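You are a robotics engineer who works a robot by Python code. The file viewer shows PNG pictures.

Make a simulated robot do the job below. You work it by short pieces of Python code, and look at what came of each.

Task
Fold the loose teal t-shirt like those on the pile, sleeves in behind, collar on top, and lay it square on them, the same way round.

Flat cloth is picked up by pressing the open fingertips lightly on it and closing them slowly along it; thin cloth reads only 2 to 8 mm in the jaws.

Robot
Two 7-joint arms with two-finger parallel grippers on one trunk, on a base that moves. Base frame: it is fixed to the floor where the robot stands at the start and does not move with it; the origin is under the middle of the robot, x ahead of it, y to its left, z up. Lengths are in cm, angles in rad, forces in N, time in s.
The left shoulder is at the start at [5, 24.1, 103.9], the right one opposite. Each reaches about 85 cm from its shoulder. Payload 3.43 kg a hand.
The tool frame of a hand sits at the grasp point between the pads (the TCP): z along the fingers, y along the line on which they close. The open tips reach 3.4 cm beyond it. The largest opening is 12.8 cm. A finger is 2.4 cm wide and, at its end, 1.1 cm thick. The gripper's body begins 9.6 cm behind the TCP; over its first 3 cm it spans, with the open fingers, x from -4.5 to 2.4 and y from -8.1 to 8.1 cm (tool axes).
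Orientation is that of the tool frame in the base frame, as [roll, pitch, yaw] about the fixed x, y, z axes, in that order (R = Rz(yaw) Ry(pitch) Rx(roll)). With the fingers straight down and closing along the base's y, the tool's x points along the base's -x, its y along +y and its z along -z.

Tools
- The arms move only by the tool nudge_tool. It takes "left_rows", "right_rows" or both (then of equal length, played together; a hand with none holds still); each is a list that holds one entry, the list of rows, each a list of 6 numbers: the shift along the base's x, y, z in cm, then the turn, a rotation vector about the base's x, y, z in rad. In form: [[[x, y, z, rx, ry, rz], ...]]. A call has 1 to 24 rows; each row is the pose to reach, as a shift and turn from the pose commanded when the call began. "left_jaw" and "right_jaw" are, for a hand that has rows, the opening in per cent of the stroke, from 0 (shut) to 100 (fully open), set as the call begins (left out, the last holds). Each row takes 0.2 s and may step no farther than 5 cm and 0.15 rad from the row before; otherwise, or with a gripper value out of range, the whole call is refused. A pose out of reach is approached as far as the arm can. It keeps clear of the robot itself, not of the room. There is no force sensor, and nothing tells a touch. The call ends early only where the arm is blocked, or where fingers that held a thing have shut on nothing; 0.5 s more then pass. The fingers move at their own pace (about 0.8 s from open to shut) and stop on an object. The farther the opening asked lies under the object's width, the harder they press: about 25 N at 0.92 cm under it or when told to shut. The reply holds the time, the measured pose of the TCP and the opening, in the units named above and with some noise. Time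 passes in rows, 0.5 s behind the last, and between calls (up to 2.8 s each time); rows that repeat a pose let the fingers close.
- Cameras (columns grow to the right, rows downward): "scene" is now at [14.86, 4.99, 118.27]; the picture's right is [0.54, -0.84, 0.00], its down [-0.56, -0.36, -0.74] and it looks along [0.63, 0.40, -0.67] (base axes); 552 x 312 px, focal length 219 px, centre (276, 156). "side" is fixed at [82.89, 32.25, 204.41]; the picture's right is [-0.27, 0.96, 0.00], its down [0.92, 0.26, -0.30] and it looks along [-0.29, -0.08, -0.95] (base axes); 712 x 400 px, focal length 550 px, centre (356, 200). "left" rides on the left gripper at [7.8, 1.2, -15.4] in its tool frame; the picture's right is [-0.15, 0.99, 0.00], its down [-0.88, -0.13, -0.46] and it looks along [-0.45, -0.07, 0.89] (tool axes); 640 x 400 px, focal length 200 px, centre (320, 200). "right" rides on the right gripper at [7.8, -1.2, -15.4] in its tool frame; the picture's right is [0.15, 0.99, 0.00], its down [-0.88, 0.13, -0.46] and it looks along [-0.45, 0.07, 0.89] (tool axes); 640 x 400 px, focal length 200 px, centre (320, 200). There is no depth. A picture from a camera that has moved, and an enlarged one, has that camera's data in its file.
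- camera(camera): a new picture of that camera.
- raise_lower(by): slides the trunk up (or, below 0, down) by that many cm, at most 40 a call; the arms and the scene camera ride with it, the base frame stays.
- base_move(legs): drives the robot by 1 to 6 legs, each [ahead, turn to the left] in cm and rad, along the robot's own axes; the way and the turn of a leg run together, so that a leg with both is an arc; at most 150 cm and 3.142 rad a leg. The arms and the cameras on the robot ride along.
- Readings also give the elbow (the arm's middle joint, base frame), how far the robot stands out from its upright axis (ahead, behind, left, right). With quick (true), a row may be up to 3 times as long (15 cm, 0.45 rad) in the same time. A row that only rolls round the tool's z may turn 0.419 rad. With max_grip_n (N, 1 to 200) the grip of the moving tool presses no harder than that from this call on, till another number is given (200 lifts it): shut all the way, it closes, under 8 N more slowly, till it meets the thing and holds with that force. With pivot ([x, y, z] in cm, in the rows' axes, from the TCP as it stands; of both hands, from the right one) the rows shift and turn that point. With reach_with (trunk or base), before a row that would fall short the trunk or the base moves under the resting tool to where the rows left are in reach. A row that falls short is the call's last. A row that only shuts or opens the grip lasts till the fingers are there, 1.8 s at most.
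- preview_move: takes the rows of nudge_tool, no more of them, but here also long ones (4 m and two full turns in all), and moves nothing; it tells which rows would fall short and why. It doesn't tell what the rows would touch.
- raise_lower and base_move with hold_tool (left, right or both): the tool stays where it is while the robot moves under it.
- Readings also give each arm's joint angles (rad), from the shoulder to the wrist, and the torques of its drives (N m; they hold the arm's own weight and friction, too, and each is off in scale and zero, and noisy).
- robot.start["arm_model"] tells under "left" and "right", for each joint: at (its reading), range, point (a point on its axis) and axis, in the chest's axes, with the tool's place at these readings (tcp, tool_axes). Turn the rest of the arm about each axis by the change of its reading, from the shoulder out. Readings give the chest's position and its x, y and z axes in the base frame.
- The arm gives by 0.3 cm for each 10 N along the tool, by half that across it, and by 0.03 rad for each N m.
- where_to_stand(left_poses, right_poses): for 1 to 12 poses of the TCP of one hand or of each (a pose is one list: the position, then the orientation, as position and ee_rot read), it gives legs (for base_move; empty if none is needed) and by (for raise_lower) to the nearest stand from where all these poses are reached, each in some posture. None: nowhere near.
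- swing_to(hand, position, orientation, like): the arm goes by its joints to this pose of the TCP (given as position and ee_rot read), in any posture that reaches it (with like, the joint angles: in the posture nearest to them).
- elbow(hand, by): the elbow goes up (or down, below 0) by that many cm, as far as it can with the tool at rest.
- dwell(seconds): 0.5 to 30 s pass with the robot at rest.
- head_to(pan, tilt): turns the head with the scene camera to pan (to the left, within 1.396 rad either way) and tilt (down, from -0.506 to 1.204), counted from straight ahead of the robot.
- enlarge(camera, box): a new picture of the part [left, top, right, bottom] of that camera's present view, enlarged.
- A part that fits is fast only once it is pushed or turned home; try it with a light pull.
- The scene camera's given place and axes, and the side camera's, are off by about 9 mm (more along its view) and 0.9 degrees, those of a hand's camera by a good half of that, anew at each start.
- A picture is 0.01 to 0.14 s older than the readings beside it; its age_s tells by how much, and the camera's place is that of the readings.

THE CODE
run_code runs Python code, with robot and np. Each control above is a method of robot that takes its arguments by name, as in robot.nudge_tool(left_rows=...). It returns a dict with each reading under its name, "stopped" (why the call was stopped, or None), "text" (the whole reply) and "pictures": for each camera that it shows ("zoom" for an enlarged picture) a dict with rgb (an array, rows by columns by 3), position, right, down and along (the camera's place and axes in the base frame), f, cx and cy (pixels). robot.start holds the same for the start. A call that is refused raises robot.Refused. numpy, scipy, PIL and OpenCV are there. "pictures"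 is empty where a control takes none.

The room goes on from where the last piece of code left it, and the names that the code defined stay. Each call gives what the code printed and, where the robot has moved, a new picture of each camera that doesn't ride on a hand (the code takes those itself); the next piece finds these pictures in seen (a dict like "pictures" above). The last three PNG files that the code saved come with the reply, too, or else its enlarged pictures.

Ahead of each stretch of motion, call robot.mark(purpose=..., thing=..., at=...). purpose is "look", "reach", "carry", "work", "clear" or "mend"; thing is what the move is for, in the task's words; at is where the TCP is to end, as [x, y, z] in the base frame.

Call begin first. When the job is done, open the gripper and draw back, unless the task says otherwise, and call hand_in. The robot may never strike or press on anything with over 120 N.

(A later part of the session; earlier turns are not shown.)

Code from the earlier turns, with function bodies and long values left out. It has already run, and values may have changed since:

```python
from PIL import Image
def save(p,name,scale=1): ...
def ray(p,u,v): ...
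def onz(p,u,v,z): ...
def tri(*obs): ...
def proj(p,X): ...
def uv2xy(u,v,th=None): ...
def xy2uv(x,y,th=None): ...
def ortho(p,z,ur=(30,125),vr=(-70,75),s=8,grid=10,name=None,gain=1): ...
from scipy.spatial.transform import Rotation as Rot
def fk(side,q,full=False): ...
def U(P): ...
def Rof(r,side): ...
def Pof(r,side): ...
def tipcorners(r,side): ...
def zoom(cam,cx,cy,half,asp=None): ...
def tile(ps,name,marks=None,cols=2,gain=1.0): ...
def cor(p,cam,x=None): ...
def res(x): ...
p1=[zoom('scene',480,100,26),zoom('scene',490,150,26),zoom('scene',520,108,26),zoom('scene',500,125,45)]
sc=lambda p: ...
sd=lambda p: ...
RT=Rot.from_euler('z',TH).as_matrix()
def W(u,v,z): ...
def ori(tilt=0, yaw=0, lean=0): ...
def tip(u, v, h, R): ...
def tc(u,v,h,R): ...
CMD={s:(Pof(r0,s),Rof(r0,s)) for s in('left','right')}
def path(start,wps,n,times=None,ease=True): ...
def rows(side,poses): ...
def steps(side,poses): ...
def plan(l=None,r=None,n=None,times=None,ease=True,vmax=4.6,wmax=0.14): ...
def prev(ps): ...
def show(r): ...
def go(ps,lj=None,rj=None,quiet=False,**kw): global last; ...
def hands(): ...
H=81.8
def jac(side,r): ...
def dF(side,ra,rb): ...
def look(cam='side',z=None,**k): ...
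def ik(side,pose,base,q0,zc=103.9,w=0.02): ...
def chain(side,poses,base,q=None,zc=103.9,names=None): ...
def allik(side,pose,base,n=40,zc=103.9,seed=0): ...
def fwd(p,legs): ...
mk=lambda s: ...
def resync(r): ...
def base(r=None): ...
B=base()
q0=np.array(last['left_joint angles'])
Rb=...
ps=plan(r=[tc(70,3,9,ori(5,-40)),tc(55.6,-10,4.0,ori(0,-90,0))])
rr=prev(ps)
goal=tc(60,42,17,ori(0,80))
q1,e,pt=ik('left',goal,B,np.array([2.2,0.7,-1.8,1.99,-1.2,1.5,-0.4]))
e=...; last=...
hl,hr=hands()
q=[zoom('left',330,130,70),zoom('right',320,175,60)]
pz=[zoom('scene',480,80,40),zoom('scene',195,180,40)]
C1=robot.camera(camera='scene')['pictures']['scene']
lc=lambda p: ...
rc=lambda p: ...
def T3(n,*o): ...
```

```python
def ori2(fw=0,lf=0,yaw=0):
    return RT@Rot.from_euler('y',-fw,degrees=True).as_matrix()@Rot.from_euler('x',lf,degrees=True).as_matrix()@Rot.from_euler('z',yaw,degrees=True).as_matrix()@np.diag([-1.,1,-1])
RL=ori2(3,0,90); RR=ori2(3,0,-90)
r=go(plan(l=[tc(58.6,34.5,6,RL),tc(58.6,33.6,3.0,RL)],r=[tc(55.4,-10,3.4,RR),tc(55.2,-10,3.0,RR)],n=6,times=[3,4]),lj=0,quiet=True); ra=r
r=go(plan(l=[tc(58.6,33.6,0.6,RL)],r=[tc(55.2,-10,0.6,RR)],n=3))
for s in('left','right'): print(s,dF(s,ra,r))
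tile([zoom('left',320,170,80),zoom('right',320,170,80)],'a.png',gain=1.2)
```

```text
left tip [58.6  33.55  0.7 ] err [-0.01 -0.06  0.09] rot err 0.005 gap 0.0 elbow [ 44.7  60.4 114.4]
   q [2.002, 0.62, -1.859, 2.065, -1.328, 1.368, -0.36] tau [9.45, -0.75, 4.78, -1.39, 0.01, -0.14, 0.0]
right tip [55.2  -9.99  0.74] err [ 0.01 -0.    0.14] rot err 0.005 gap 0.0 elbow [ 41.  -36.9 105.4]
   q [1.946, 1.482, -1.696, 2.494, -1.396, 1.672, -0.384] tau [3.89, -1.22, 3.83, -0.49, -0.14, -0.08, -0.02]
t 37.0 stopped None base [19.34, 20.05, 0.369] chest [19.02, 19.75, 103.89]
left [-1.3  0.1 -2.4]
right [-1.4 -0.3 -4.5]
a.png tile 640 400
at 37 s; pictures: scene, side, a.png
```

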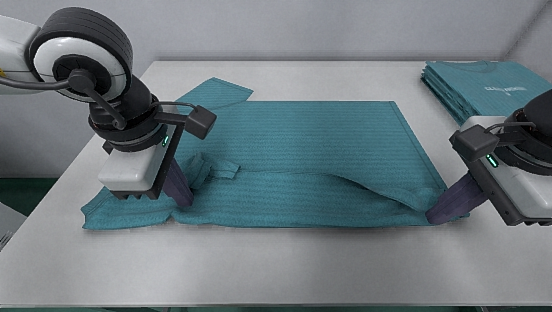

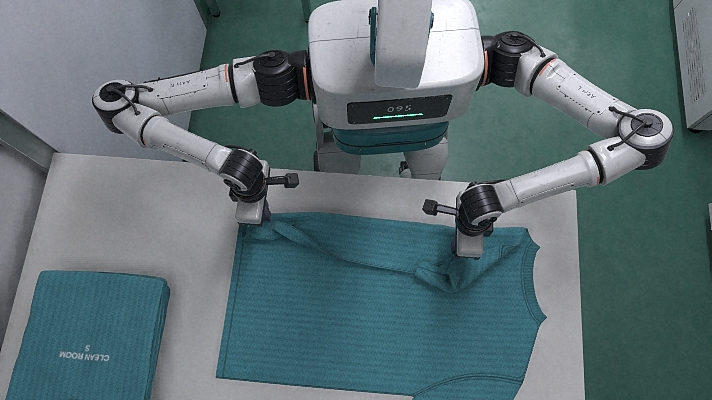

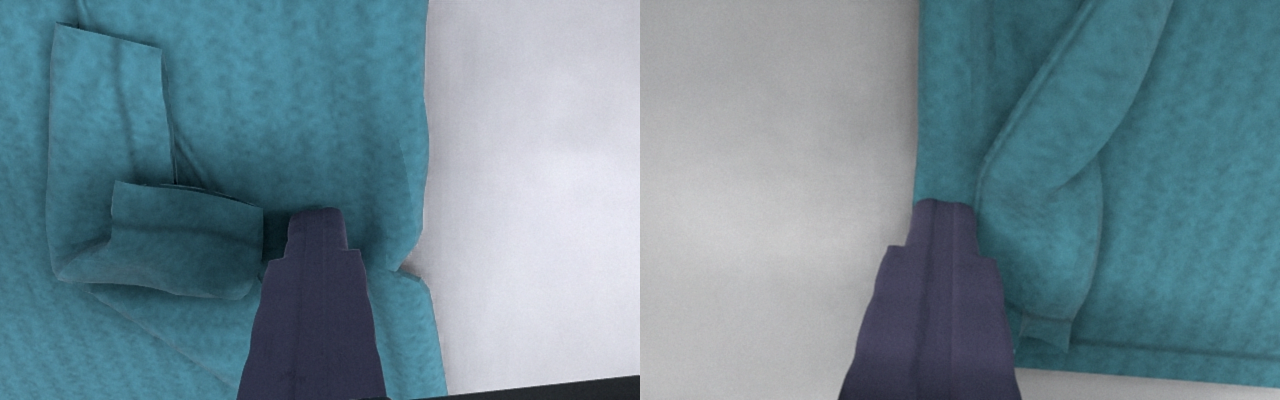

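```python
s3=np.sin(np.radians(3))
for g_ in(3.2,6.4,9.6):
    r=go(plan(l=[tc(58.6+g_/2,33.6,0.6+g_/2*s3,RL)],r=[tc(55.2+g_/2,-10,0.62+g_/2*s3,RR)],n=1),lj=g_,rj=g_,quiet=True)
show(r)
tile([zoom('left',320,170,110),zoom('right',320,170,110)],'a.png',gain=1.2)
```

```text
left tip [63.43 33.56  0.93] err [ 0.04 -0.05  0.08] rot err 0.003 gap 9.54 elbow [ 46.3  58.7 114.1]
   q [1.974, 0.548, -1.868, 1.866, -1.307, 1.381, -0.487] tau [10.62, 0.43, 5.21, -1.52, -0.12, 0.17, -0.09]
right tip [ 60.01 -10.03   0.87] err [ 0.02 -0.04  0.  ] rot err 0.004 gap 9.58 elbow [ 43.6 -35.9 106.5]
   q [1.967, 1.388, -1.765, 2.327, -1.428, 1.639, -0.464] tau [7.33, -1.39, 5.73, -0.9, -0.26, -0.06, 0.04]
t 40.2 stopped None base [19.34, 20.05, 0.369] chest [19.05, 19.74, 103.9]
a.png tile 640 400
at 41 s; pictures: scene, side, a.png
```

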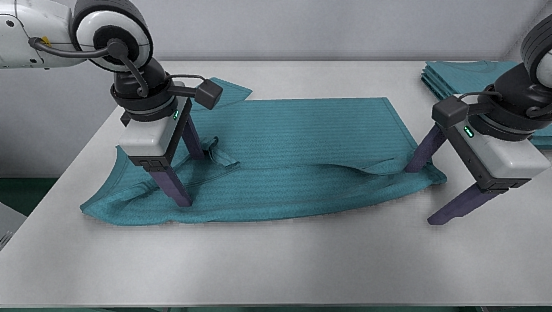

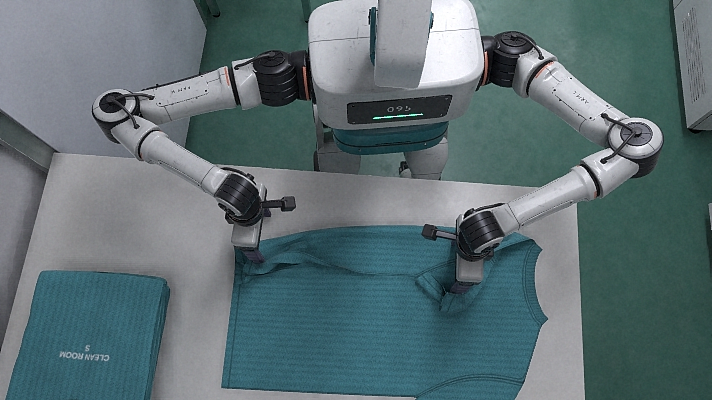

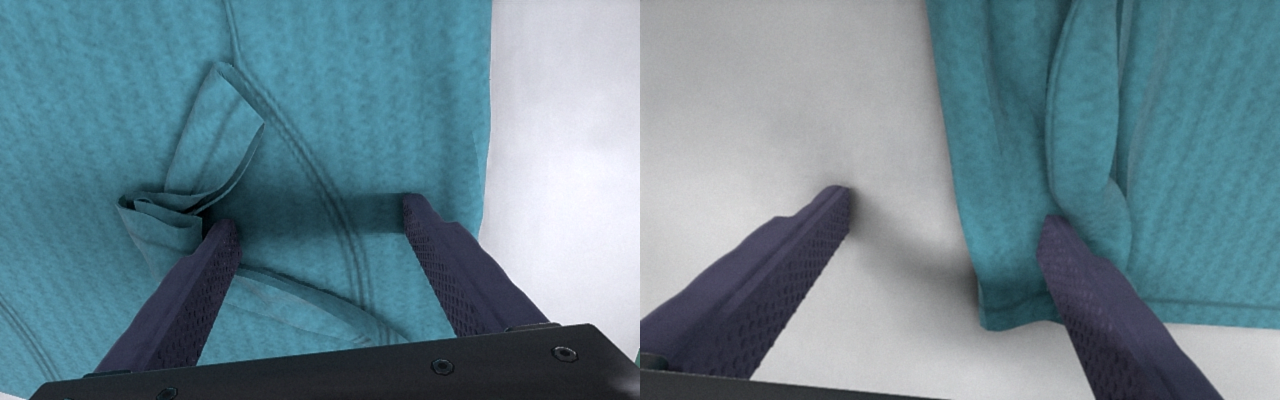

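```python
look(ur=(45,100),vr=(-25,60),s=13,grid=5,name='a.png',gain=1.25)
look('scene',ur=(45,110),vr=(-25,60),s=13,grid=5,name='b.png',gain=1.1)
hl,hr=hands(); tile([hl,hr,zoom('scene',400,165,45),zoom('scene',195,175,55)],'c.png',gain=1.2)
```

```text
c.png tile 640 400
at 41 s; pictures: a.png, b.png, c.png
```

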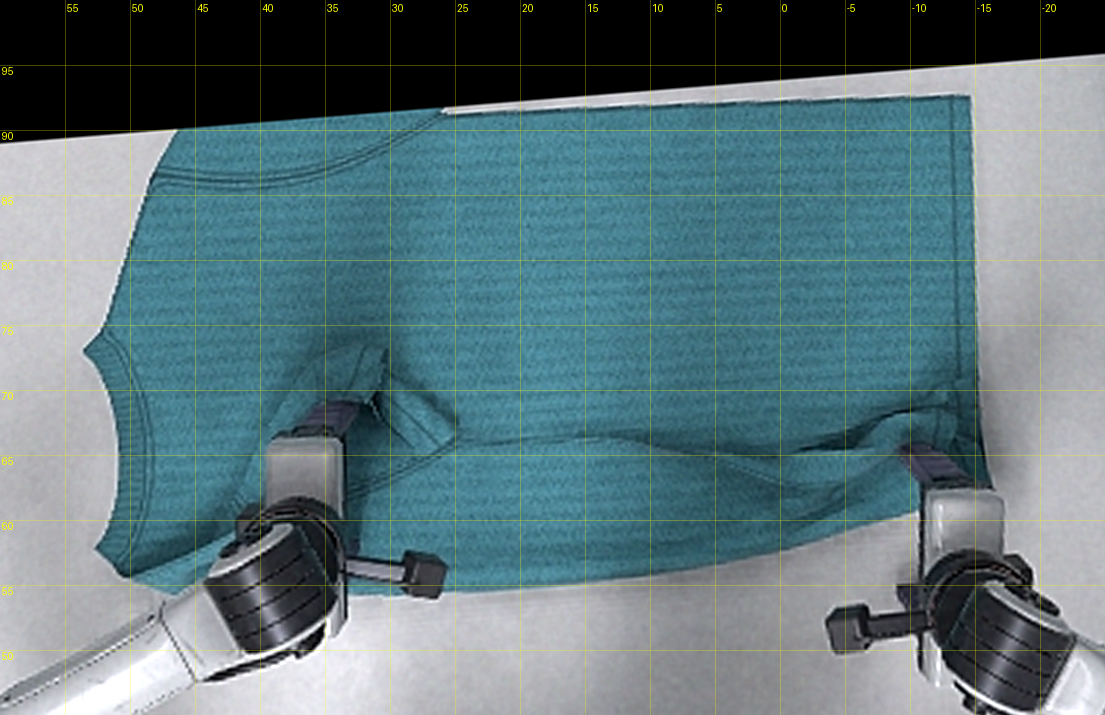

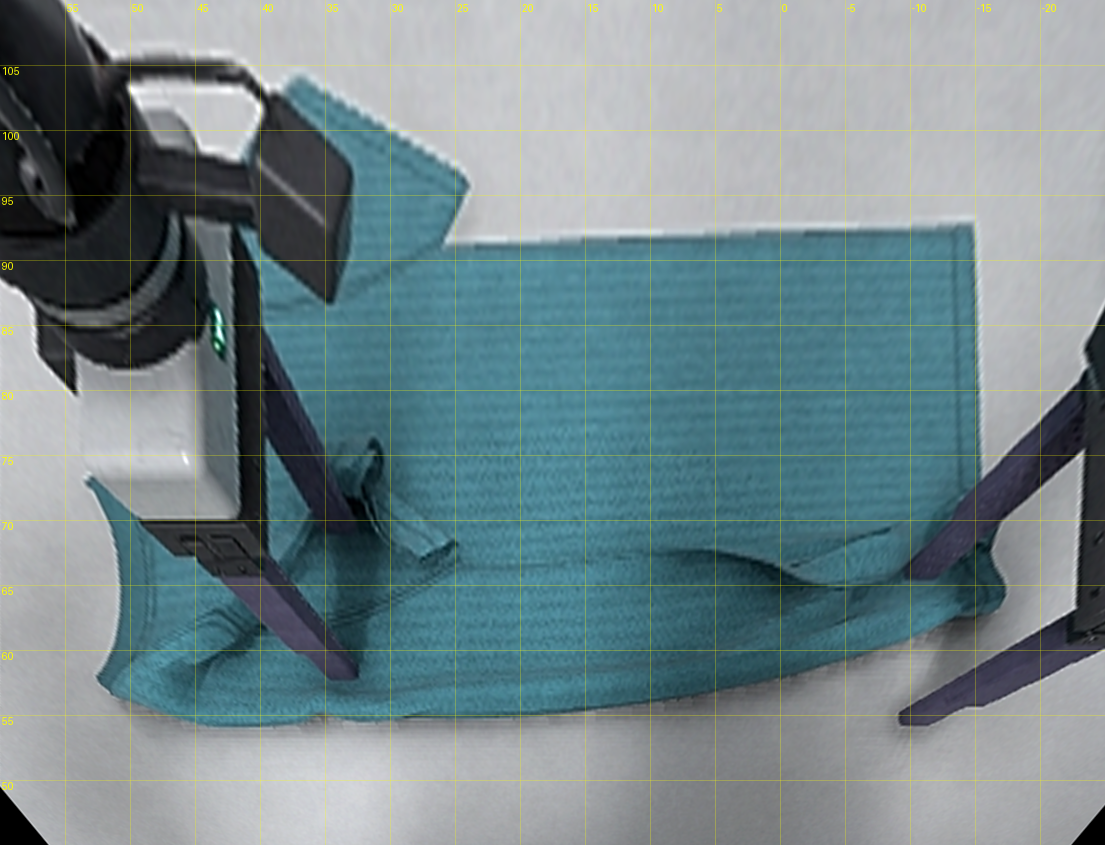

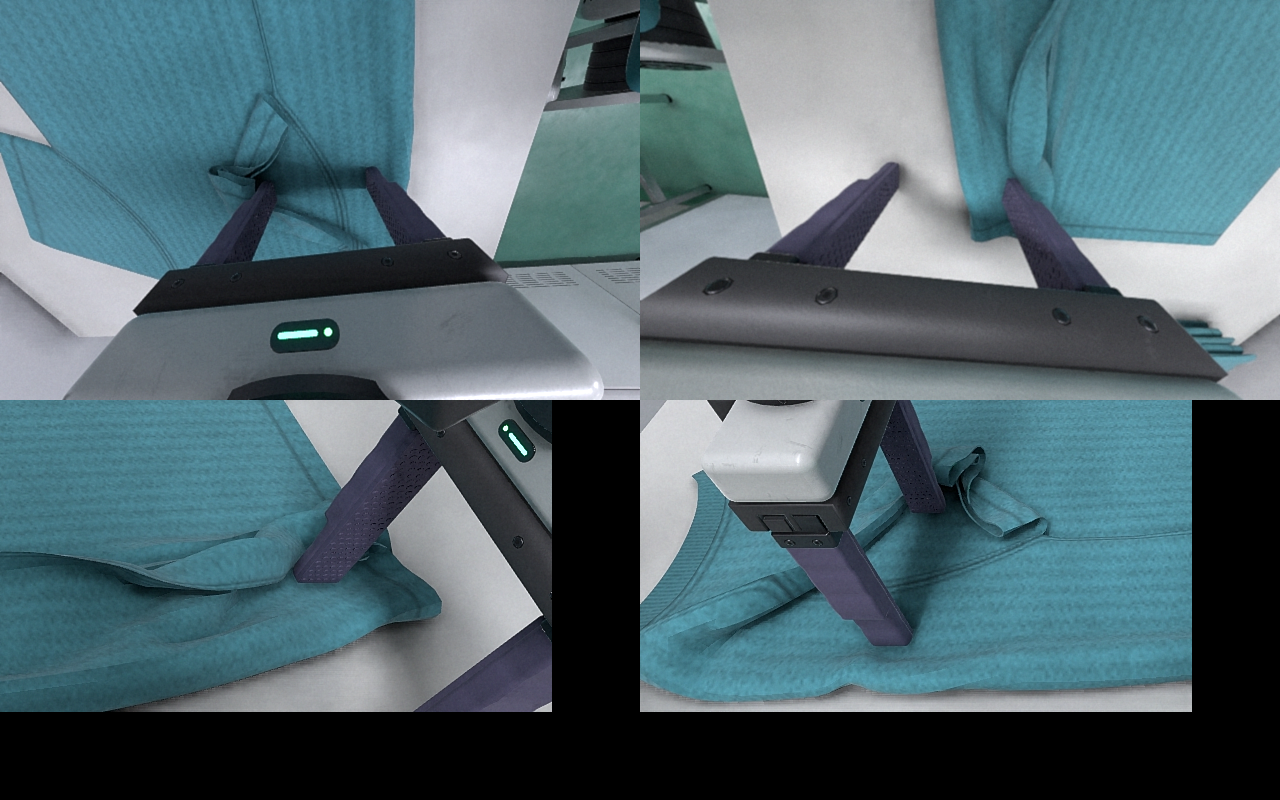

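```python
RR0=ori2(-1,0,-90)
ra=last
r=go(plan(l=[tc(58.6+6.4,33.6,0.6+6.4*s3,RL)],r=[tc(60.0,-10,0.9,RR0)],n=1),lj=12.8,quiet=True)
print(dF('right',ra,r)); show(r)
r=go(plan(r=[tc(55.5,-10,0.9,RR0)],n=4),quiet=True); show(r)
look(ur=(45,100),vr=(-25,60),s=13,grid=5,name='a.png',gain=1.25)
hl,hr=hands(); tile([hl,hr,zoom('scene',400,175,45),zoom('scene',195,165,55)],'c.png',gain=1.2)
```

```text
[-0.2  0.3 -1.3]
left tip [65.   33.58  1.  ] err [ 0.03 -0.02  0.07] rot err 0.008 gap 12.82 elbow [ 46.9  58.1 113.9]
   q [1.958, 0.522, -1.864, 1.794, -1.302, 1.391, -0.529] tau [11.24, 0.29, 5.38, -1.64, -0.25, 0.12, -0.02]
right tip [ 60.02 -10.03   0.97] err [ 0.01 -0.04  0.07] rot err 0.006 gap 9.58 elbow [ 44.5 -35.5 106.8]
   q [1.957, 1.353, -1.766, 2.265, -1.379, 1.662, -0.49] tau [6.77, -1.44, 5.54, -0.83, -0.11, -0.06, 0.03]
t 42.2 stopped None base [19.34, 20.05, 0.369] chest [19.05, 19.74, 103.91]
left tip [64.99 33.57  0.98] err [ 0.02 -0.03  0.05] rot err 0.008 gap 12.78 elbow [ 46.9  58.1 113.9]
   q [1.958, 0.522, -1.864, 1.794, -1.302, 1.391, -0.529] tau [11.55, -0.16, 5.4, -1.38, -0.17, 0.08, -0.01]
right tip [ 55.54 -10.03   0.96] err [ 0.03 -0.04  0.06] rot err 0.006 gap 9.58 elbow [ 42.1 -36.6 105.9]
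   q [1.965, 1.443, -1.73, 2.423, -1.347, 1.689, -0.412] tau [5.11, -2.29, 4.83, -1.23, 0.08, 0.03, -0.05]
t 43.5 stopped None base [19.34, 20.05, 0.369] chest [19.06, 19.75, 103.91]
c.png tile 640 400
at 44 s; pictures: scene, side, a.png, c.png
```

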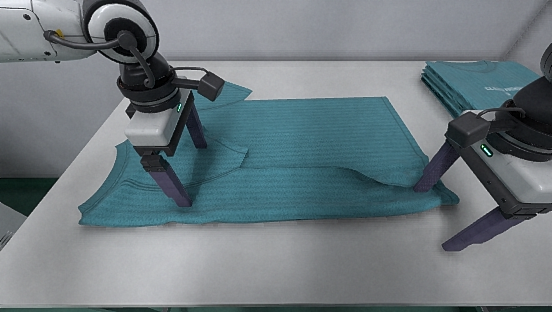

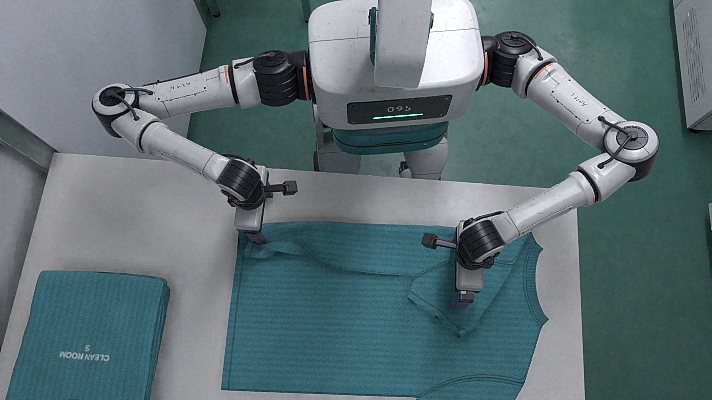

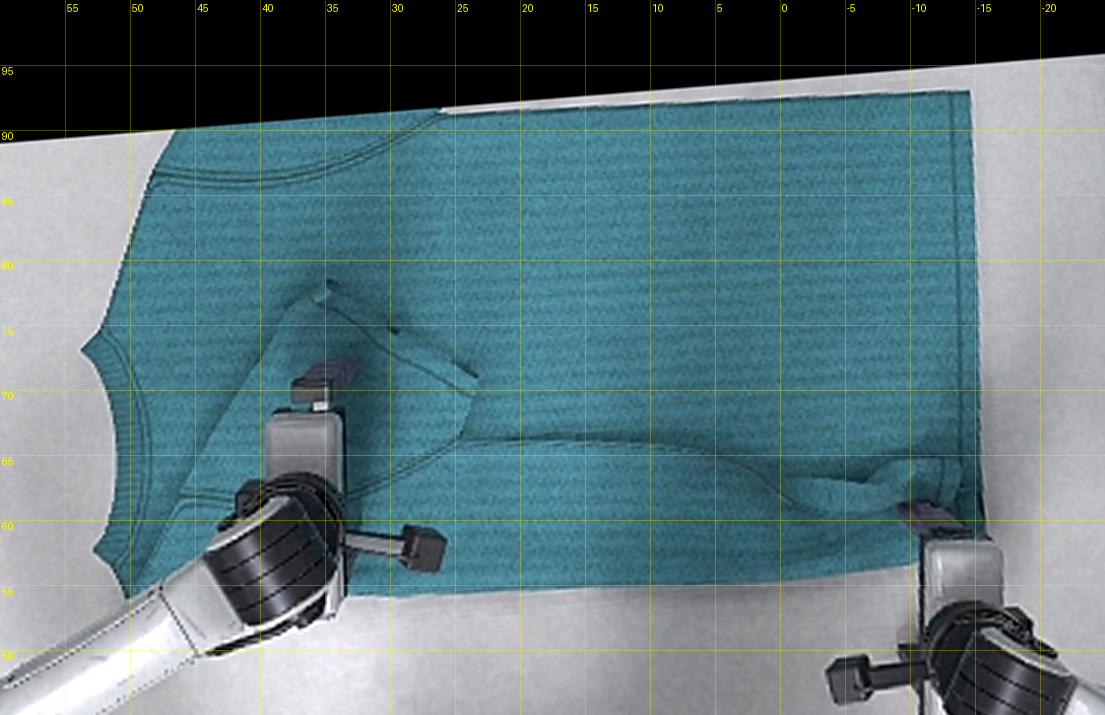

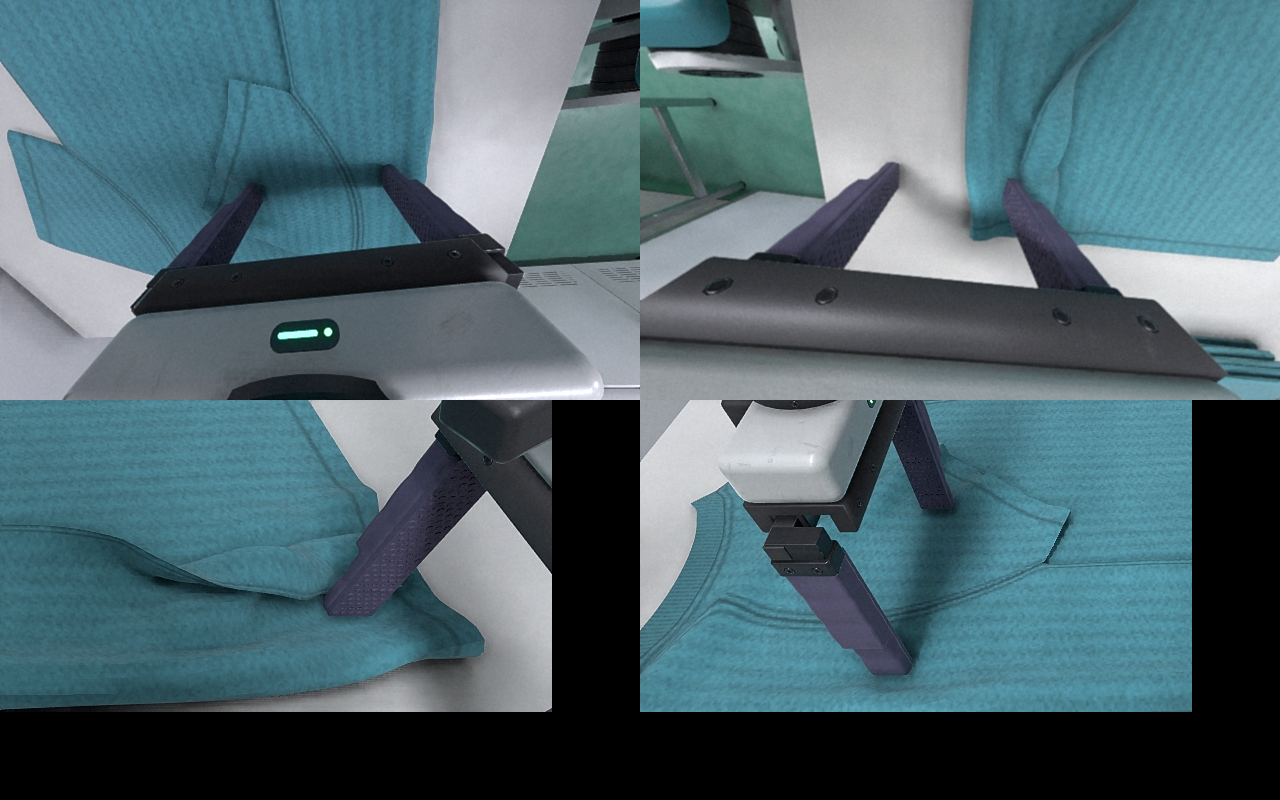

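```python
def farf(u,v,h,R,gap=9.6):
    # pose that puts the middle of the far fingertip at (u,v,h)
    y=R[:,1]*np.sign((RT.T@R[:,1])[0])
    return (W(u,v,H+h)-3.4*R[:,2]-y*(gap/2+0.4),R)
r=go(plan(r=[tc(53.2,-10,0.88,RR0)],n=2),quiet=True)
Rs=ori2(-6,0,-90)
r=go(plan(r=[farf(58.2,-9.5,3.2,Rs),farf(57.6,-3.5,3.4,Rs),farf(57.6,-2.0,1.3,Rs)],n=6),quiet=True); show(r)
tile([zoom('right',320,170,110),zoom('scene',400,190,45)],'c.png',gain=1.2)
```

```text
left tip [64.98 33.56  0.99] err [ 0.   -0.05  0.06] rot err 0.008 gap 12.78 elbow [ 46.9  58.1 113.8]
   q [1.958, 0.522, -1.862, 1.794, -1.3, 1.393, -0.529] tau [11.26, 0.4, 5.46, -1.33, -0.14, -0.01, -0.04]
right tip [52.35 -2.    1.83] err [-0.07 -0.01 -0.01] rot err 0.004 gap 9.58 elbow [ 50.  -31.7 110. ]
   q [2.009, 1.115, -1.754, 2.424, -1.182, 1.576, -0.112] tau [7.49, -1.93, 5.03, -1.84, -0.11, 0.0, -0.02]
t 46.1 stopped None base [19.34, 20.05, 0.369] chest [19.05, 19.74, 103.82]
c.png tile 640 400
at 46 s; pictures: scene, side, c.png
```

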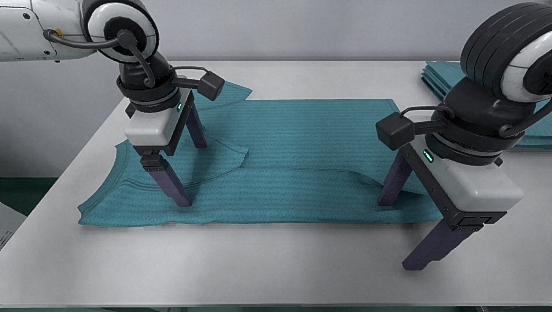

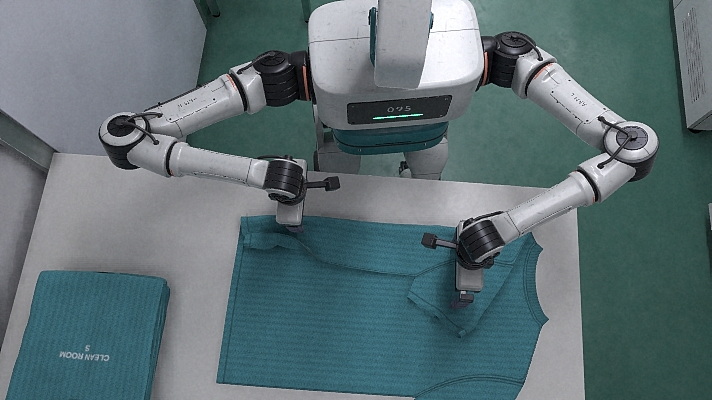

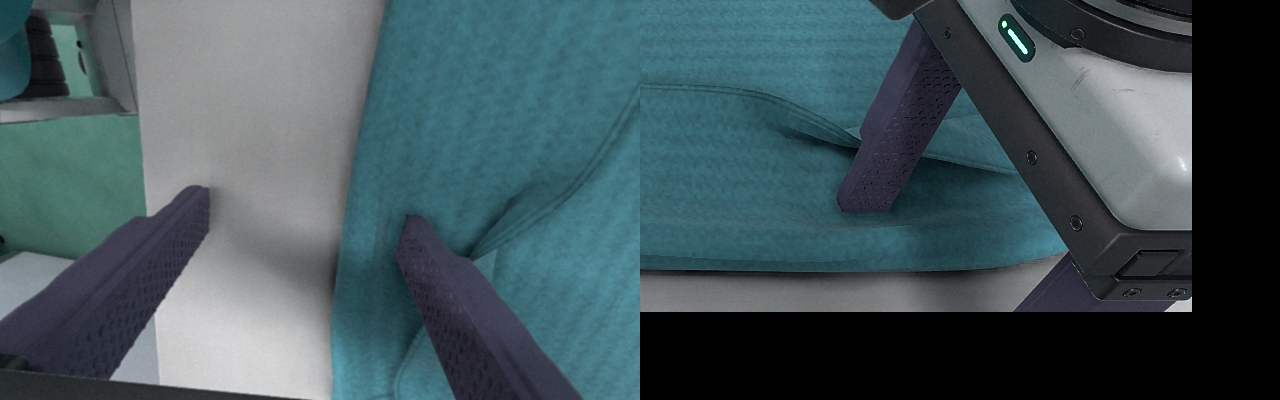

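```python
r=go(plan(r=[farf(60.3,-5.5,1.25,Rs),farf(63.5,-9,1.25,Rs)],n=5),quiet=True)
look(ur=(45,100),vr=(-25,60),s=13,grid=5,name='a.png',gain=1.25)
tile([zoom('right',320,170,110),zoom('scene',400,180,45)],'c.png',gain=1.2)
```

```text
c.png tile 640 400
at 48 s; pictures: scene, side, a.png, c.png
```

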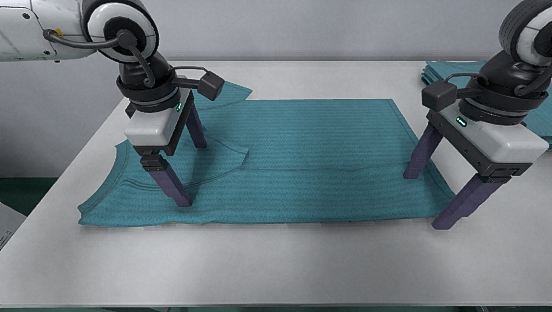

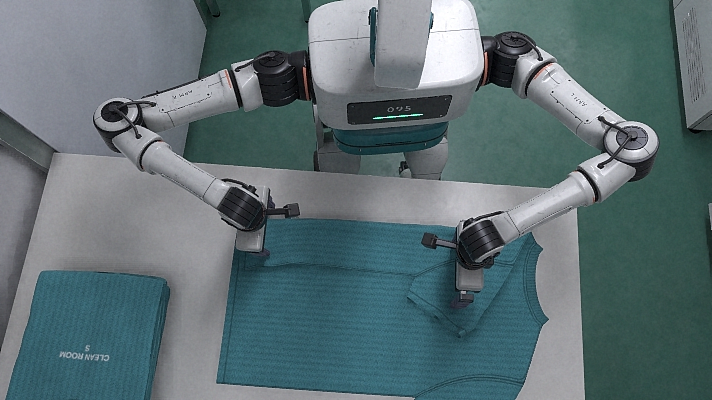

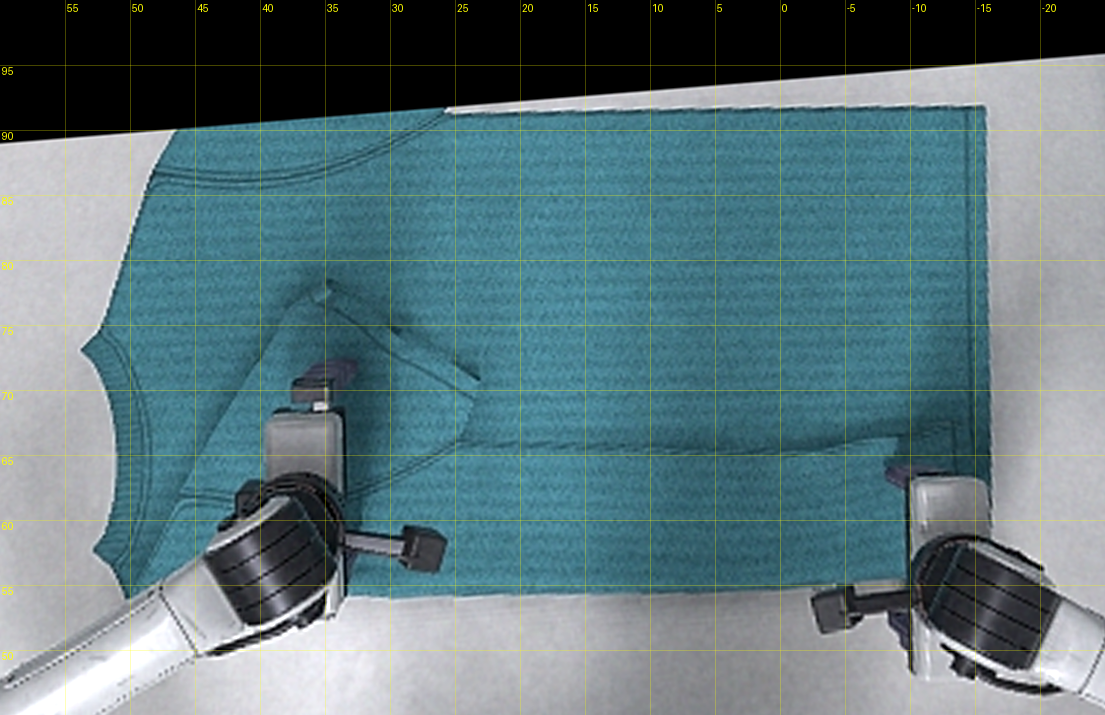

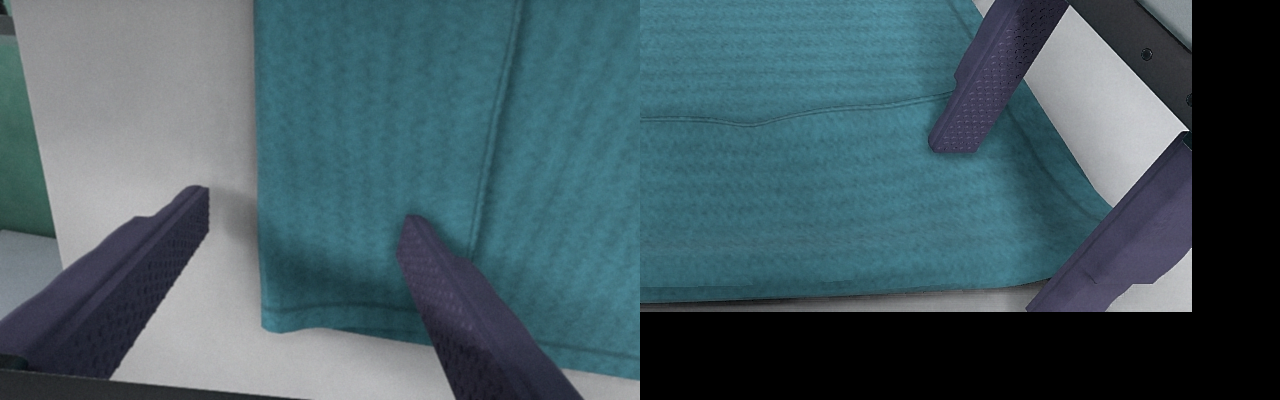

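```python
RLf=ori2(48,0,0); RRf=ori2(0,0,-90)
robot.mark(purpose='reach',thing='loose teal t-shirt, far sleeve and far hem corner',at=list(tip(101.7,35.8,0.35,RLf)[0]))
lw=[tc(66,33.6,4.5,ori2(5,0,84)),tc(82,34.5,8,ori2(25,0,42)),tip(101.7,35.8,1.8,RLf)]
rw=[tc(59,-9,5,ori2(-4,0,-90)),tc(75,-11.5,7,ori2(-1,0,-90)),tc(90.2,-13.9,1.8,RRf)]
ps=plan(l=lw,r=rw,times=[1.2,4,7]); print(len(ps['left'])); rr=prev(ps)
lw2=[tip(101.7,35.8,0.35,RLf),tip(96,35.8,9,ori2(48)),tip(81,35.8,14,ori2(45)),tip(68,35.8,9,ori2(40)),tip(62,35.8,2,ori2(35))]
rw2=[tc(90.2,-13.9,0.35,RRf),tc(87,-13.9,4,ori2(8,0,-90)),tc(82,-13.9,6.5,ori2(18,0,-90)),tc(77.5,-13.9,5,ori2(28,0,-90)),tc(75,-13.9,2.5,ori2(35,0,-90))]
prev({'left':lw+lw2,'right':rw+rw2})
if 'every row' in rr['text']:
    r=go(ps,lj=3.2,rj=3.6)
    hl,hr=hands(); q=[zoom('left',320,180,60),zoom('right',320,180,60)]; tile([hl,hr]+q,'a.png',gain=1.1)
    A=ortho(lc(hl),H+0.4,ur=(88,110),vr=(20,48),s=22,grid=2);Bm=ortho(rc(hr),H+0.4,ur=(80,102),vr=(-22,0),s=22,grid=2)
    J=Image.new('RGB',(A.width+Bm.width,A.height));J.paste(A,(0,0));J.paste(Bm,(A.width,0));J.save('b.png')
```

```text
19
every row is in reach
every row is in reach
left tip [102.46  35.8    2.67] err [-0.03 -0.   -0.02] rot err 0.004 gap 3.2 elbow [ 54.1  45.5 105.3]
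   q [1.634, 0.068, -1.836, 0.651, -1.773, 0.721, -2.517] tau [17.54, 0.26, 3.76, -1.43, -0.41, -0.7, 0.02]
right tip [ 90.15 -13.92   1.76] err [-0.05 -0.04 -0.04] rot err 0.005 gap 3.6 elbow [ 60.5 -17.8 108.3]
   q [1.749, 0.571, -1.77, 0.606, -1.395, 1.637, -1.379] tau [18.03, 0.2, 3.9, -0.81, -0.2, -0.14, 0.06]
t 52.0 stopped None base [19.34, 20.05, 0.369] chest [19.05, 19.75, 103.84]
a.png tile 640 400
at 52 s; pictures: scene, side, a.png, b.png
```

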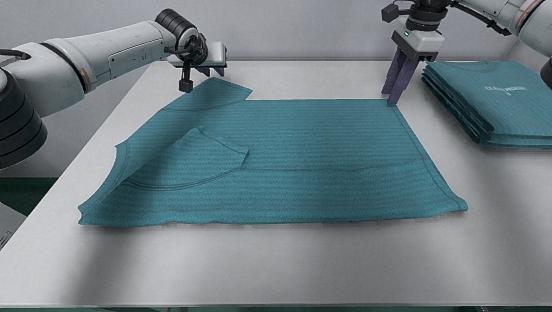

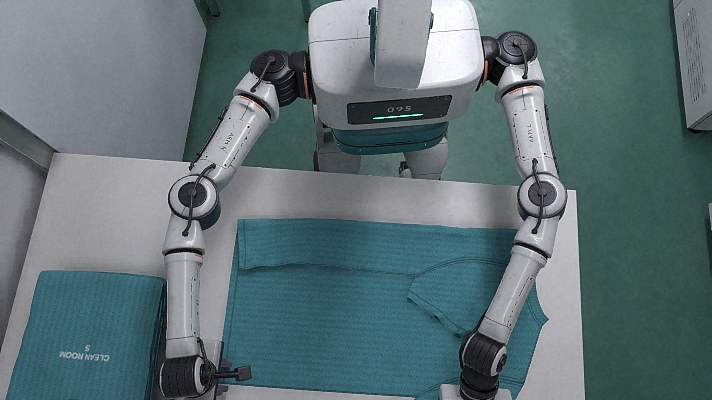

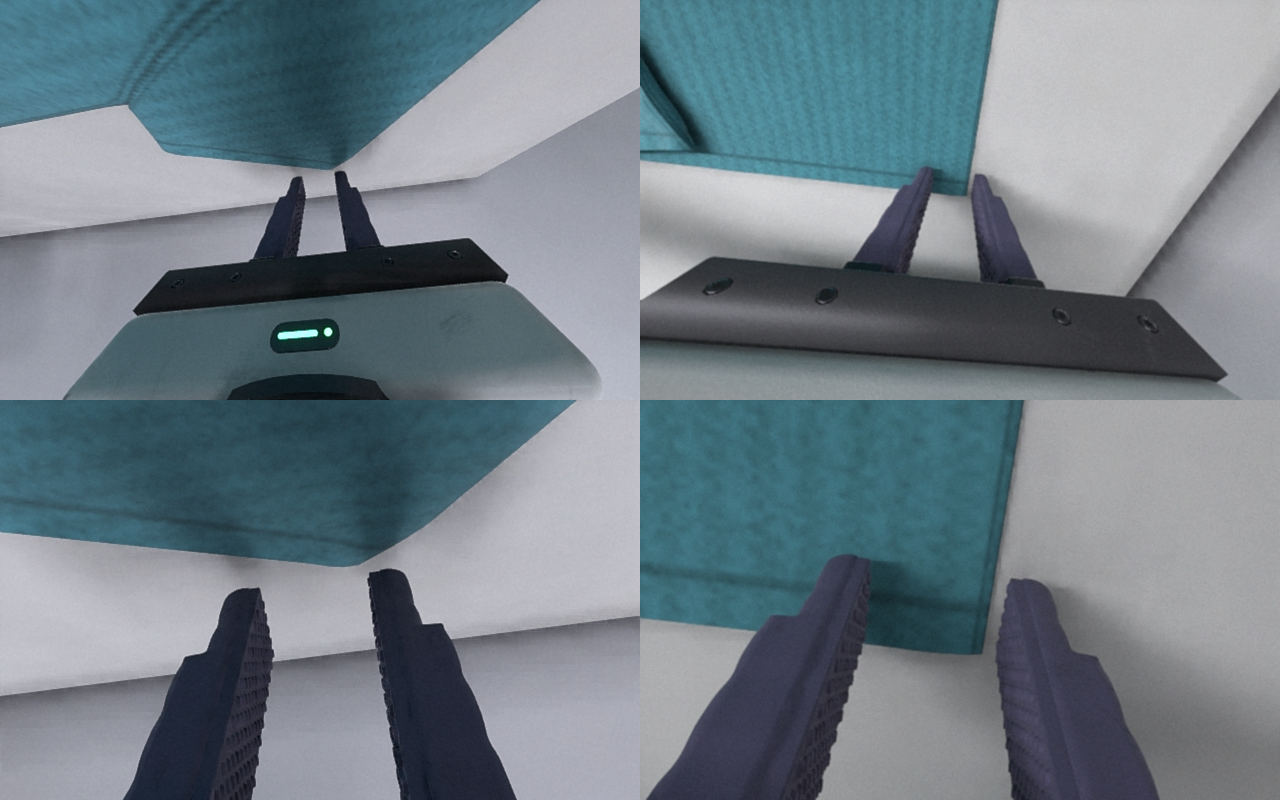

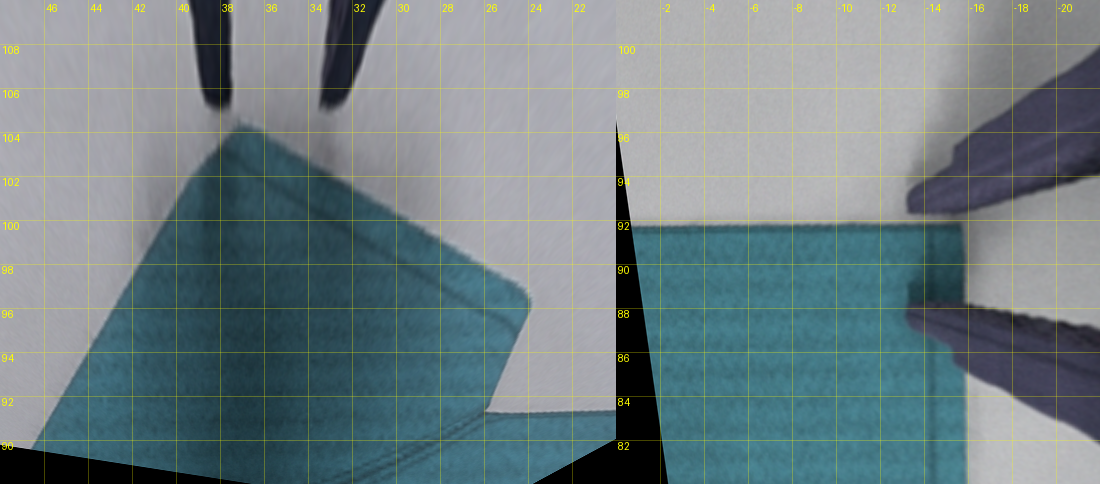

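```python
ra=last
r=go(plan(l=[tip(101.7,36.0,0.28,RLf)],r=[tc(90.4,-14.0,0.33,RRf)],n=3))
for s in('left','right'): print(s,dF(s,ra,r))
```

```text
left tip [102.59  35.99   1.33] err [ 0.08 -0.01  0.15] rot err 0.003 gap 3.2 elbow [ 54.2  45.5 104.5]
   q [1.609, 0.066, -1.843, 0.641, -1.784, 0.691, -2.517] tau [15.9, 0.15, 3.13, -1.02, -0.21, -0.35, 0.03]
right tip [ 90.36 -14.05   0.51] err [-0.04 -0.06  0.18] rot err 0.003 gap 3.6 elbow [ 60.6 -17.7 107.6]
   q [1.724, 0.567, -1.77, 0.593, -1.398, 1.614, -1.386] tau [16.04, -0.51, 3.56, -0.96, -0.04, 0.03, -0.02]
t 53.0 stopped None base [19.34, 20.05, 0.369] chest [19.02, 19.75, 103.85]
left [-0.4 -0.1 -2.1]
right [-0.   0.9 -3.4]
at 53 s; pictures: scene, side
```

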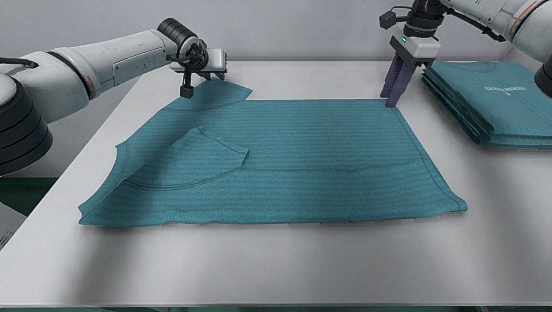

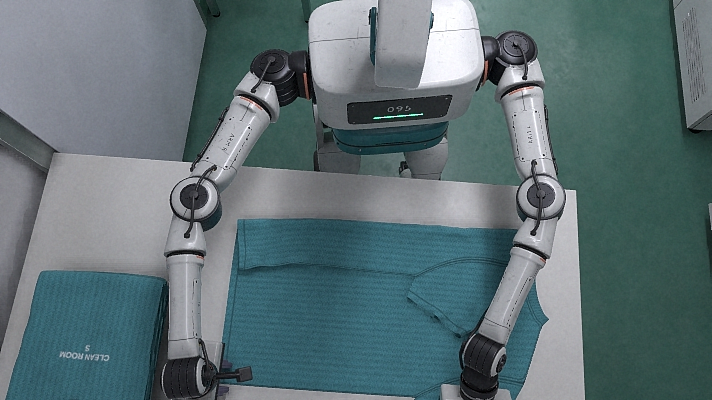

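```python
ps=plan(l=[tip(101.7,36.0,0.22,RLf)],r=[tc(88.8,-14.0,0.3,RRf)],n=4,ease=False)
ps={s:p+[p[-1]] for s,p in ps.items()}
r=go(ps,lj=0,rj=0,max_grip_n=7)
tile([zoom('left',320,175,45),zoom('right',315,175,45)],'a.png',gain=1.3)
```

```text
left tip [102.51  35.91   1.34] err [-0.01 -0.08  0.21] rot err 0.008 gap 0.4 elbow [ 54.1  45.6 104.5]
   q [1.611, 0.073, -1.847, 0.656, -1.794, 0.686, -2.499] tau [15.54, 0.66, 3.18, -1.17, -0.14, -0.22, 0.03]
right tip [ 88.74 -14.     0.51] err [-0.06  0.    0.21] rot err 0.002 gap 0.5 elbow [ 59.4 -20.4 107.9]
   q [1.747, 0.661, -1.773, 0.787, -1.407, 1.604, -1.288] tau [14.31, -0.55, 4.1, -1.08, -0.22, -0.12, -0.03]
t 55.2 stopped None base [19.34, 20.06, 0.369] chest [19.0, 19.76, 103.84]
a.png tile 640 400
at 55 s; pictures: scene, side, a.png
```

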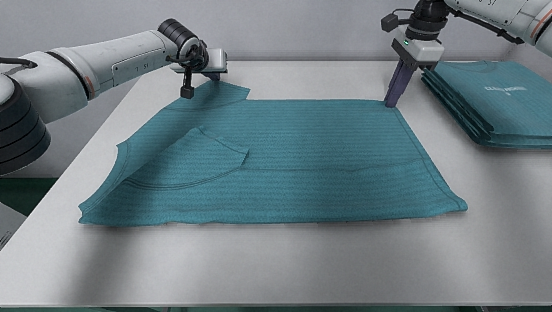

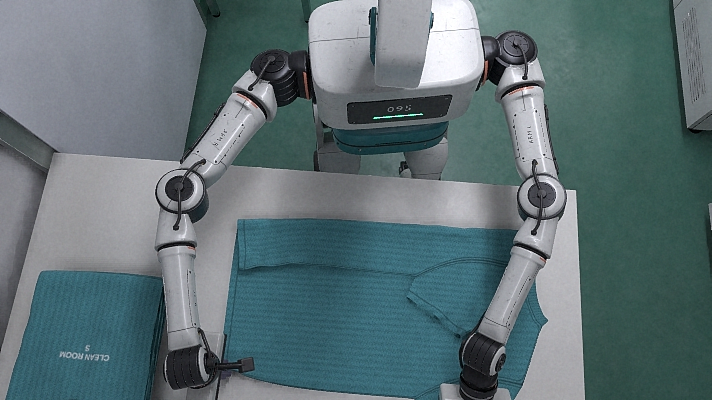

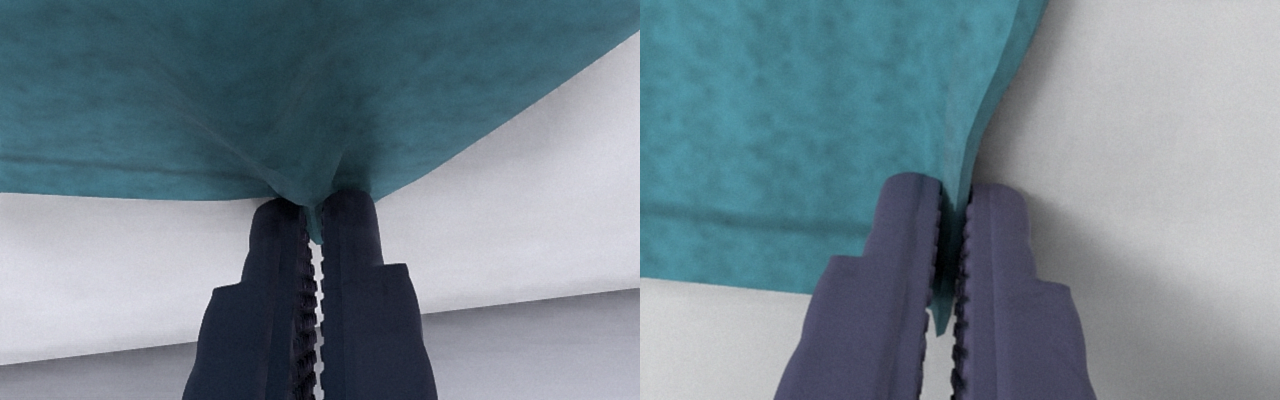

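```python
robot.mark(purpose='work',thing='loose teal t-shirt: fold the far side and sleeve in',at=list(tip(63,36,2,ori2(36))[0]))
lw=[tip(98,36,7.5,ori2(47)),tip(89.5,36,13.5,ori2(45)),tip(79,36,14,ori2(42)),tip(70,36,9.5,ori2(39)),tip(64.5,36,3.2,ori2(36))]
rw=[tc(87.6,-14,3.0,ori2(6,0,-90)),tc(85,-14,5.0,ori2(14,0,-90)),tc(82,-14,5.3,ori2(22,0,-90)),tc(79.3,-14,4.2,ori2(30,0,-90)),tc(77.5,-14,2.6,ori2(36,0,-90))]
ps=plan(l=lw,r=rw,n=16,times=[1,2,3,4,5]); print(steps('left',ps['left'])); rr=prev(ps)
if 'every row' in rr['text']:
    r=go(ps,lj=0,rj=0,max_grip_n=20)
    look(ur=(45,100),vr=(-25,60),s=13,grid=5,name='a.png',gain=1.25)
    hl,hr=hands(); tile([hl,hr,zoom('scene',410,135,40),zoom('scene',180,150,60)],'c.png',gain=1.2)
```

```text
(np.float64(4.228850169882478), 0.020791831262466757)
every row is in reach
left tip [65.48 36.    3.87] err [ 0.02 -0.   -0.03] rot err 0.006 gap 0.32 elbow [ 40.5  63.7 114.8]
   q [2.091, 0.777, -1.957, 2.367, -1.963, 1.215, -1.618] tau [9.37, -0.87, 5.5, -1.96, -0.49, 0.03, -0.05]
right tip [ 77.48 -14.01   2.61] err [-0.01 -0.    0.02] rot err 0.004 gap 0.4 elbow [ 42.  -36.6 105.1]
   q [1.895, 1.454, -1.822, 2.211, -2.014, 1.241, -0.571] tau [7.25, -1.66, 6.82, -0.45, -0.72, -0.45, 0.03]
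t 58.9 stopped None base [19.34, 20.05, 0.369] chest [19.07, 19.75, 103.82]
c.png tile 640 400
at 60 s; pictures: scene, side, a.png, c.png
```

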